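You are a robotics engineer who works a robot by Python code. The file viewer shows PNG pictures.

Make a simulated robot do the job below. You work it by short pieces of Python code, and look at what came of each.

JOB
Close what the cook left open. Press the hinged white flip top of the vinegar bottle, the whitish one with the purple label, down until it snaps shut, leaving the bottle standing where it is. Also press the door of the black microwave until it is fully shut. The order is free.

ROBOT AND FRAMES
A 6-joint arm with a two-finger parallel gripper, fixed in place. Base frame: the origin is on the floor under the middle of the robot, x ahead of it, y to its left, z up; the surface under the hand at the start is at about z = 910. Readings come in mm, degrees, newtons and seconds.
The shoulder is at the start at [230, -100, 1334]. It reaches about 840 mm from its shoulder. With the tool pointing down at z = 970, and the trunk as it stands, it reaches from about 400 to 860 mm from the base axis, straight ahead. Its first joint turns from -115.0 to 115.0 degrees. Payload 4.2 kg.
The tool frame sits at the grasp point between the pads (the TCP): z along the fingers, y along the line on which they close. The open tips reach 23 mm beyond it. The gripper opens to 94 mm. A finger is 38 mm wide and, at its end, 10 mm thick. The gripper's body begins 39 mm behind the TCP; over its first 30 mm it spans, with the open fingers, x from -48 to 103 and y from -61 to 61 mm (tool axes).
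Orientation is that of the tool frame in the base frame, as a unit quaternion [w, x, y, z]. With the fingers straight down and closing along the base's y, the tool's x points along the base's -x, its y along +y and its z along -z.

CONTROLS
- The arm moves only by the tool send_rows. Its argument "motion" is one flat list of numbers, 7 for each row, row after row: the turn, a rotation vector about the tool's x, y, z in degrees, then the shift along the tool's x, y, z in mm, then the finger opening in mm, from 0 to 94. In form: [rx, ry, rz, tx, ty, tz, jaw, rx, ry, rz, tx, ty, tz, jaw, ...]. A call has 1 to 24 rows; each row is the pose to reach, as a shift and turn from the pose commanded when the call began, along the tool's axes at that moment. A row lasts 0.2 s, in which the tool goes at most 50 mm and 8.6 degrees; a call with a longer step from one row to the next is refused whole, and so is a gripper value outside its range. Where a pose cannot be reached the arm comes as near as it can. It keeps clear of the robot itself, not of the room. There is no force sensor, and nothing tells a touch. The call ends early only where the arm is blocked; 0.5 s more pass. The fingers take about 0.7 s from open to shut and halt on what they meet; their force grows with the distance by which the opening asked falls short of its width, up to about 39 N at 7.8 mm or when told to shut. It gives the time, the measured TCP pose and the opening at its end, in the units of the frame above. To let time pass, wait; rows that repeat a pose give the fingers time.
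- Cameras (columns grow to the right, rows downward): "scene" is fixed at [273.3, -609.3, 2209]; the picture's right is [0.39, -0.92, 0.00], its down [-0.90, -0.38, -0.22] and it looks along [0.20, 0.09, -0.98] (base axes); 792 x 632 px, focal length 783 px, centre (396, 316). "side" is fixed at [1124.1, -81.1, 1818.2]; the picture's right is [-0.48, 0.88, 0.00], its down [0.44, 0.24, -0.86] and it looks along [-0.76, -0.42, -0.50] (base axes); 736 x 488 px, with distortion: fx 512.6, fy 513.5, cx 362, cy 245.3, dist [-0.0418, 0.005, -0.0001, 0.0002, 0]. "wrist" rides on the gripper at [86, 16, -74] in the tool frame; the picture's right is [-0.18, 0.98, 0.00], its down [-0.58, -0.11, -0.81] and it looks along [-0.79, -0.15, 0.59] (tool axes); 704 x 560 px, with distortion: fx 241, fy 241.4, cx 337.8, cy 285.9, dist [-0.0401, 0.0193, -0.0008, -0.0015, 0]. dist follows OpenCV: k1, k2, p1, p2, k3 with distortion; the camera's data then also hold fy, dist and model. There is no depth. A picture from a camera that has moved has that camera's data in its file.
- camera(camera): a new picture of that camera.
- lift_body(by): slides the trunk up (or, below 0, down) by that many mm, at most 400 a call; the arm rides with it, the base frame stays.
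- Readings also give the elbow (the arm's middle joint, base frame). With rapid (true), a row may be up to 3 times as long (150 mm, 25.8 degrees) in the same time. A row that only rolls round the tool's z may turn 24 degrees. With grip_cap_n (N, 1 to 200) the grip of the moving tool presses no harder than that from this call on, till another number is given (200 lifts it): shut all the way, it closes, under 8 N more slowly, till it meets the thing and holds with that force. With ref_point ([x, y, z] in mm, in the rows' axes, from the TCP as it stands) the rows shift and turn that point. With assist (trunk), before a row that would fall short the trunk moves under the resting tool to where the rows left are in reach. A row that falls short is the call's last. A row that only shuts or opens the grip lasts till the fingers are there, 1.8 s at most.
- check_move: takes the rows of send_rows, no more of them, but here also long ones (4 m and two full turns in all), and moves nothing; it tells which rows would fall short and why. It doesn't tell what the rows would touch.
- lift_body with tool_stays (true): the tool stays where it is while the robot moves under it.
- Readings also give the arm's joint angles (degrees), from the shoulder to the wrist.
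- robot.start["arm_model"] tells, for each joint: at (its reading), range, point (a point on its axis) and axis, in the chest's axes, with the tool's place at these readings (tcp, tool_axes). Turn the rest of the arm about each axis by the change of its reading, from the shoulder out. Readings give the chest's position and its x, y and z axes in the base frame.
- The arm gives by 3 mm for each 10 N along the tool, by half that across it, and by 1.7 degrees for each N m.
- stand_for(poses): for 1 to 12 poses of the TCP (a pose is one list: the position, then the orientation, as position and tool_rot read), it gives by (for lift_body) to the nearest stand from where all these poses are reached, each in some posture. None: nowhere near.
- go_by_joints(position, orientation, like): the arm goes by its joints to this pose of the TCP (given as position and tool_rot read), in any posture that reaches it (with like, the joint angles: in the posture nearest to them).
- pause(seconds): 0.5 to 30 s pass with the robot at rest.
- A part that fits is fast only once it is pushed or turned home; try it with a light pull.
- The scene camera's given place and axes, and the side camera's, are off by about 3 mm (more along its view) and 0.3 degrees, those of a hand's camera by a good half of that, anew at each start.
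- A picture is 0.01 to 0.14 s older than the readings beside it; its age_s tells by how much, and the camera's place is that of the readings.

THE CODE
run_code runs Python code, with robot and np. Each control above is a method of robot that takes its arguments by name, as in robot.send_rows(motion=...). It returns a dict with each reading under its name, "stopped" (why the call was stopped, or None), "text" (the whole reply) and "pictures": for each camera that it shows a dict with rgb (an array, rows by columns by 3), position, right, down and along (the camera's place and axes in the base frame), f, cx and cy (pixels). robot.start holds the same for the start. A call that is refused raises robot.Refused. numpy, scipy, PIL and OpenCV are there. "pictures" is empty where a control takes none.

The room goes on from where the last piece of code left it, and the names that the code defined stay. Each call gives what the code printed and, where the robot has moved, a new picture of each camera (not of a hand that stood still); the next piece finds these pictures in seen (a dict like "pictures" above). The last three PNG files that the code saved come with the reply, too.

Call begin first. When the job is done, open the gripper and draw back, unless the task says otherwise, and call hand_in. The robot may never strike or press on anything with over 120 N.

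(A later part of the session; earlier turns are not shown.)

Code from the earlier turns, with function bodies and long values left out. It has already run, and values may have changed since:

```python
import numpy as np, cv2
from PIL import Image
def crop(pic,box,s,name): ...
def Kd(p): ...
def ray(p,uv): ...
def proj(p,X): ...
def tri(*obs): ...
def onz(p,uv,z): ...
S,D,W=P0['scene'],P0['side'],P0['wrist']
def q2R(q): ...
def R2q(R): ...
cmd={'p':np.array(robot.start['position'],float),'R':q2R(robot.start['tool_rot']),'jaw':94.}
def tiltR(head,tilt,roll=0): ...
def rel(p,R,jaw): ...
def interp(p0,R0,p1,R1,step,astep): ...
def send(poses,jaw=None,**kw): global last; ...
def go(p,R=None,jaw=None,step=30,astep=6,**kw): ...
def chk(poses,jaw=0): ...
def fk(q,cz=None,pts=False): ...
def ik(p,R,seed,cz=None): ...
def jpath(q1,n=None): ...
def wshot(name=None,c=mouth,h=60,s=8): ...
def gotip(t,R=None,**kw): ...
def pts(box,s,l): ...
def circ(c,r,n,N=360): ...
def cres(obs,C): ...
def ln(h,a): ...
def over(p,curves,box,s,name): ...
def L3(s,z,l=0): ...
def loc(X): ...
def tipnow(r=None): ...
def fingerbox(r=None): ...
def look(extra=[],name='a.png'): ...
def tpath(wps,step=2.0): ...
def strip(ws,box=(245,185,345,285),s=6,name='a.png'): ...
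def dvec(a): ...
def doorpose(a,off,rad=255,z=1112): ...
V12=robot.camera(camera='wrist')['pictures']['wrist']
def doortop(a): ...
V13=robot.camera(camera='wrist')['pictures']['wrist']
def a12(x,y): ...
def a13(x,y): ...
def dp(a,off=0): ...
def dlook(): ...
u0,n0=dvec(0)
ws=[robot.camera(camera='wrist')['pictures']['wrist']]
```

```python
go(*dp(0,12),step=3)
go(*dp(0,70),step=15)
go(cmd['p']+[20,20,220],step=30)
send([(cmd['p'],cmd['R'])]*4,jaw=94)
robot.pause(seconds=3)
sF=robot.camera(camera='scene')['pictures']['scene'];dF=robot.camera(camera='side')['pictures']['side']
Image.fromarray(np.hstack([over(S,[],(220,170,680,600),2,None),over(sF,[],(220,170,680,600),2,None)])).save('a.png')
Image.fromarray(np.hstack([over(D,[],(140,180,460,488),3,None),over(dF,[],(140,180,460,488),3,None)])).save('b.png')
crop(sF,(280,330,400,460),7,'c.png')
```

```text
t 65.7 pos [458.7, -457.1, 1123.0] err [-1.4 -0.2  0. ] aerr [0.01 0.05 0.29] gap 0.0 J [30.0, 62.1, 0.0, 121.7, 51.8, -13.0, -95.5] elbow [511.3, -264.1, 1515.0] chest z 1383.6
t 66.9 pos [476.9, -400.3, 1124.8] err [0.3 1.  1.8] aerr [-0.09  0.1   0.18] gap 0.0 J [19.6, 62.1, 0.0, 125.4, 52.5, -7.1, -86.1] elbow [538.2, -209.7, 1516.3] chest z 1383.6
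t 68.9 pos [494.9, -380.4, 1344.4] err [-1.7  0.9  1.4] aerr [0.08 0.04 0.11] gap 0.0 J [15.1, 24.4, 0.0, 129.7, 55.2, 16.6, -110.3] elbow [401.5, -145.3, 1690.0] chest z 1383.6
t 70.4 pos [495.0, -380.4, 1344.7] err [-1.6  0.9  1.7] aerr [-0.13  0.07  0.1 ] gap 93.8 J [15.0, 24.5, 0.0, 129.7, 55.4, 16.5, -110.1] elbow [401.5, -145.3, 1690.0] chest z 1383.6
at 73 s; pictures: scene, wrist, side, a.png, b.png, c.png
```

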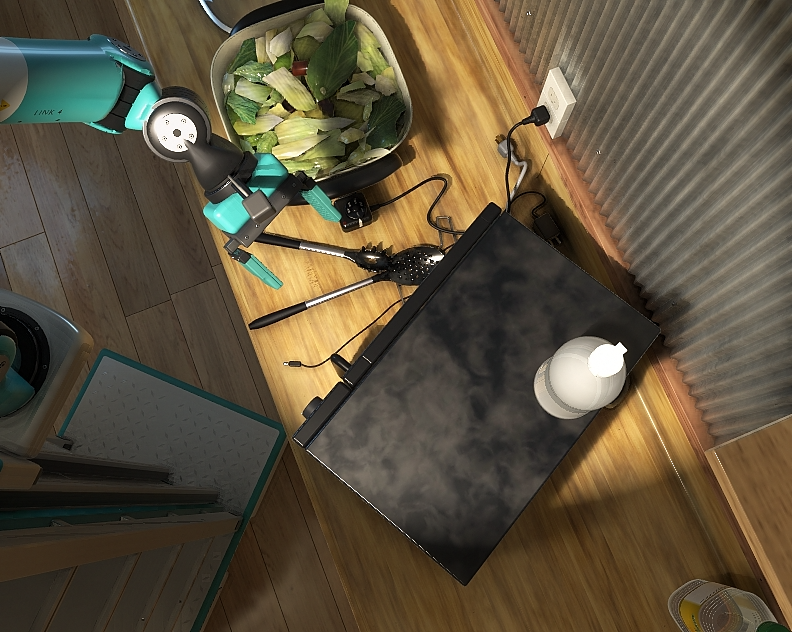

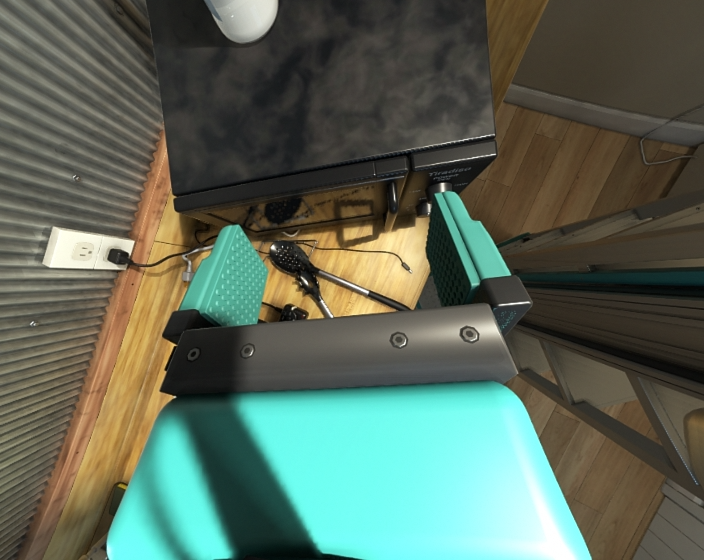

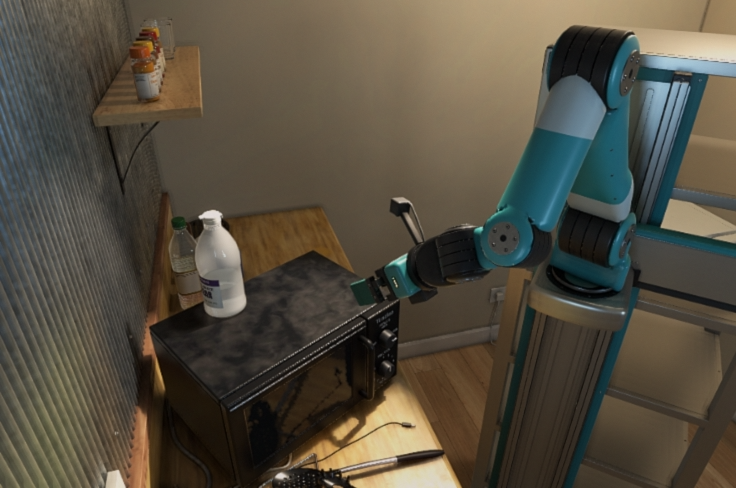

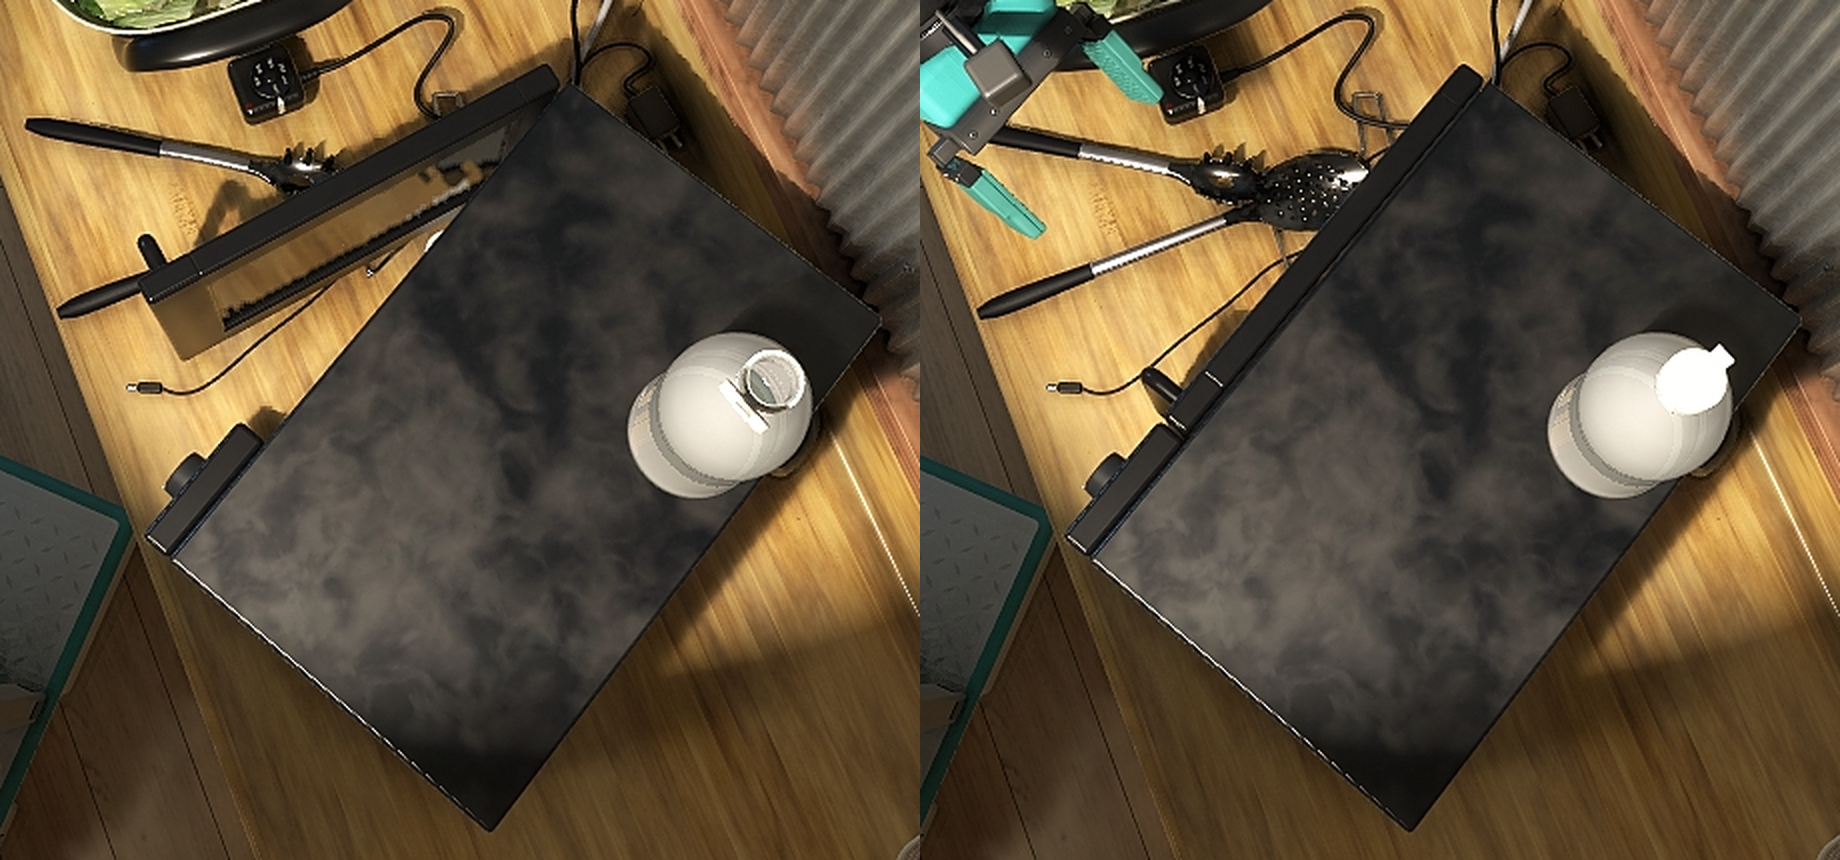

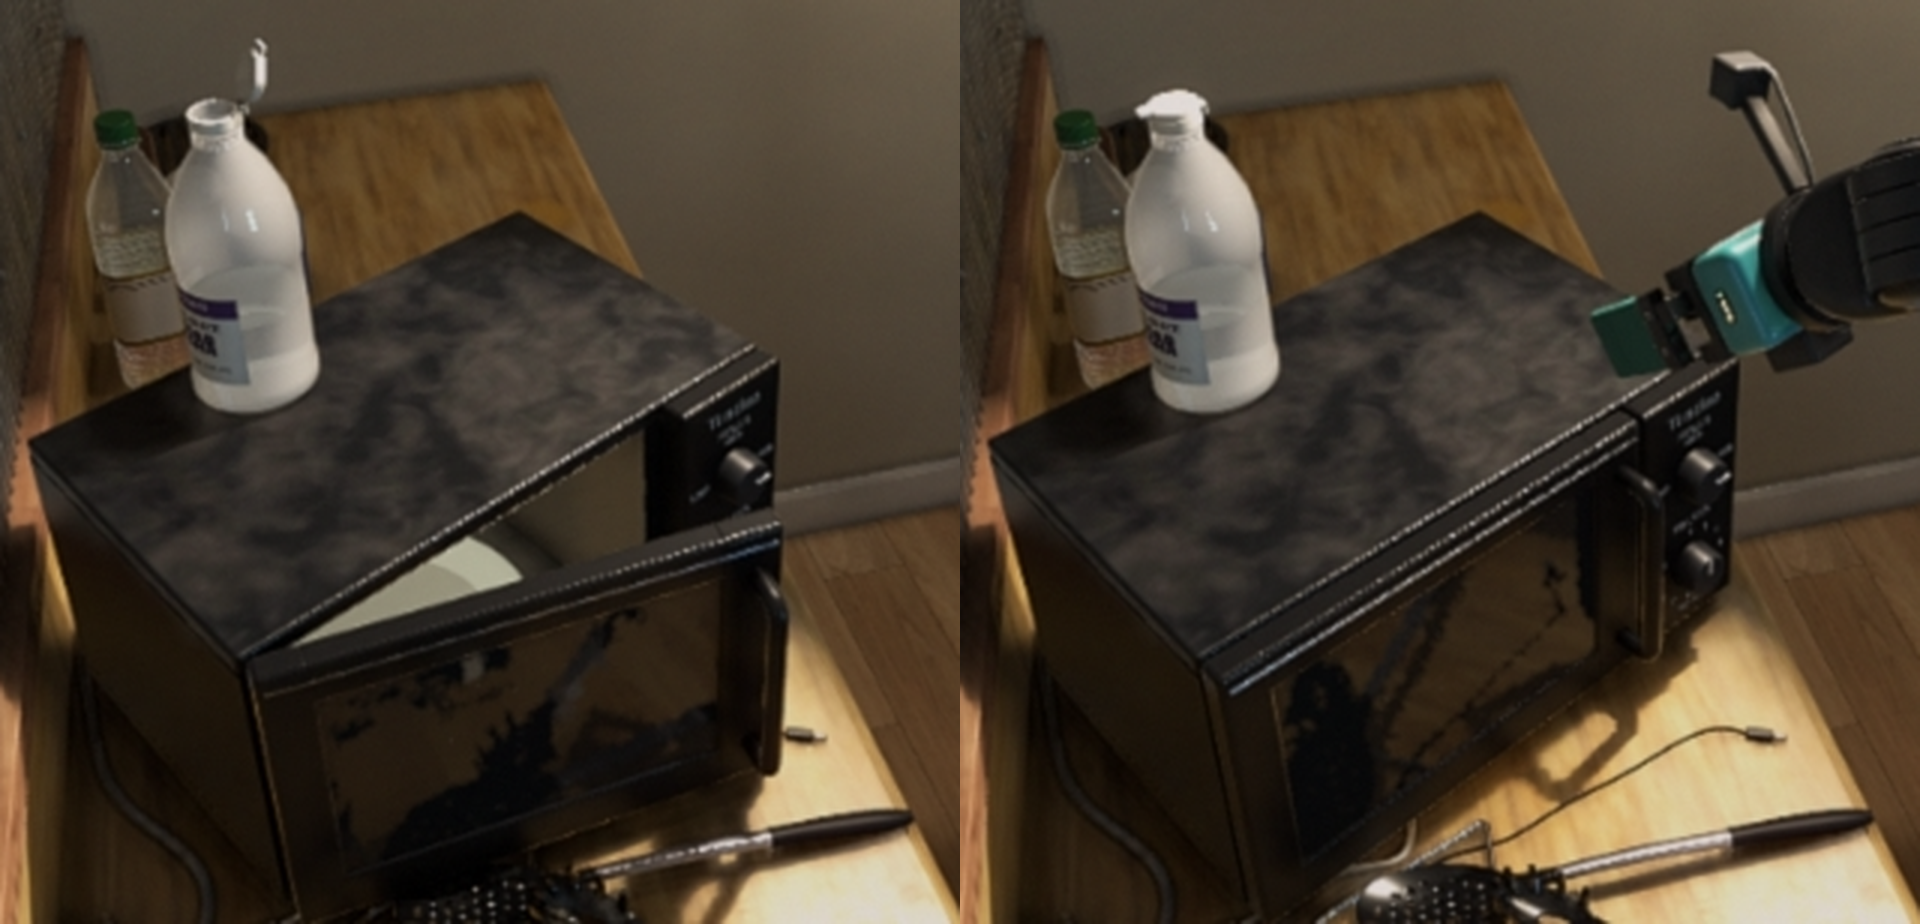

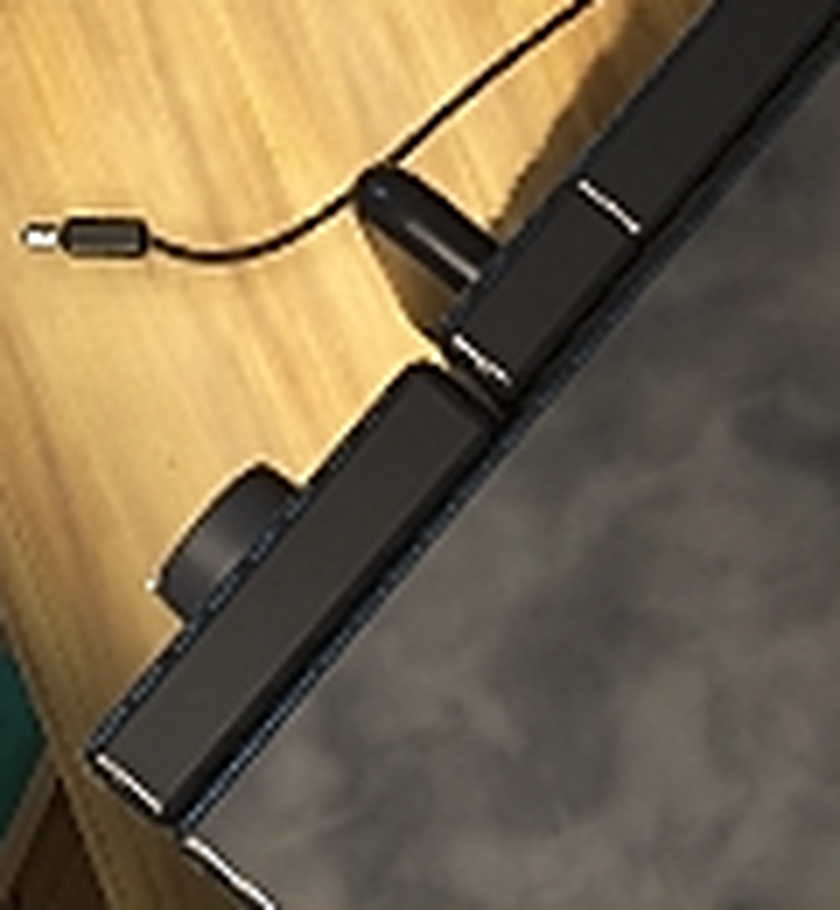

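Request:
hand_in()

```text
Handed in.
```

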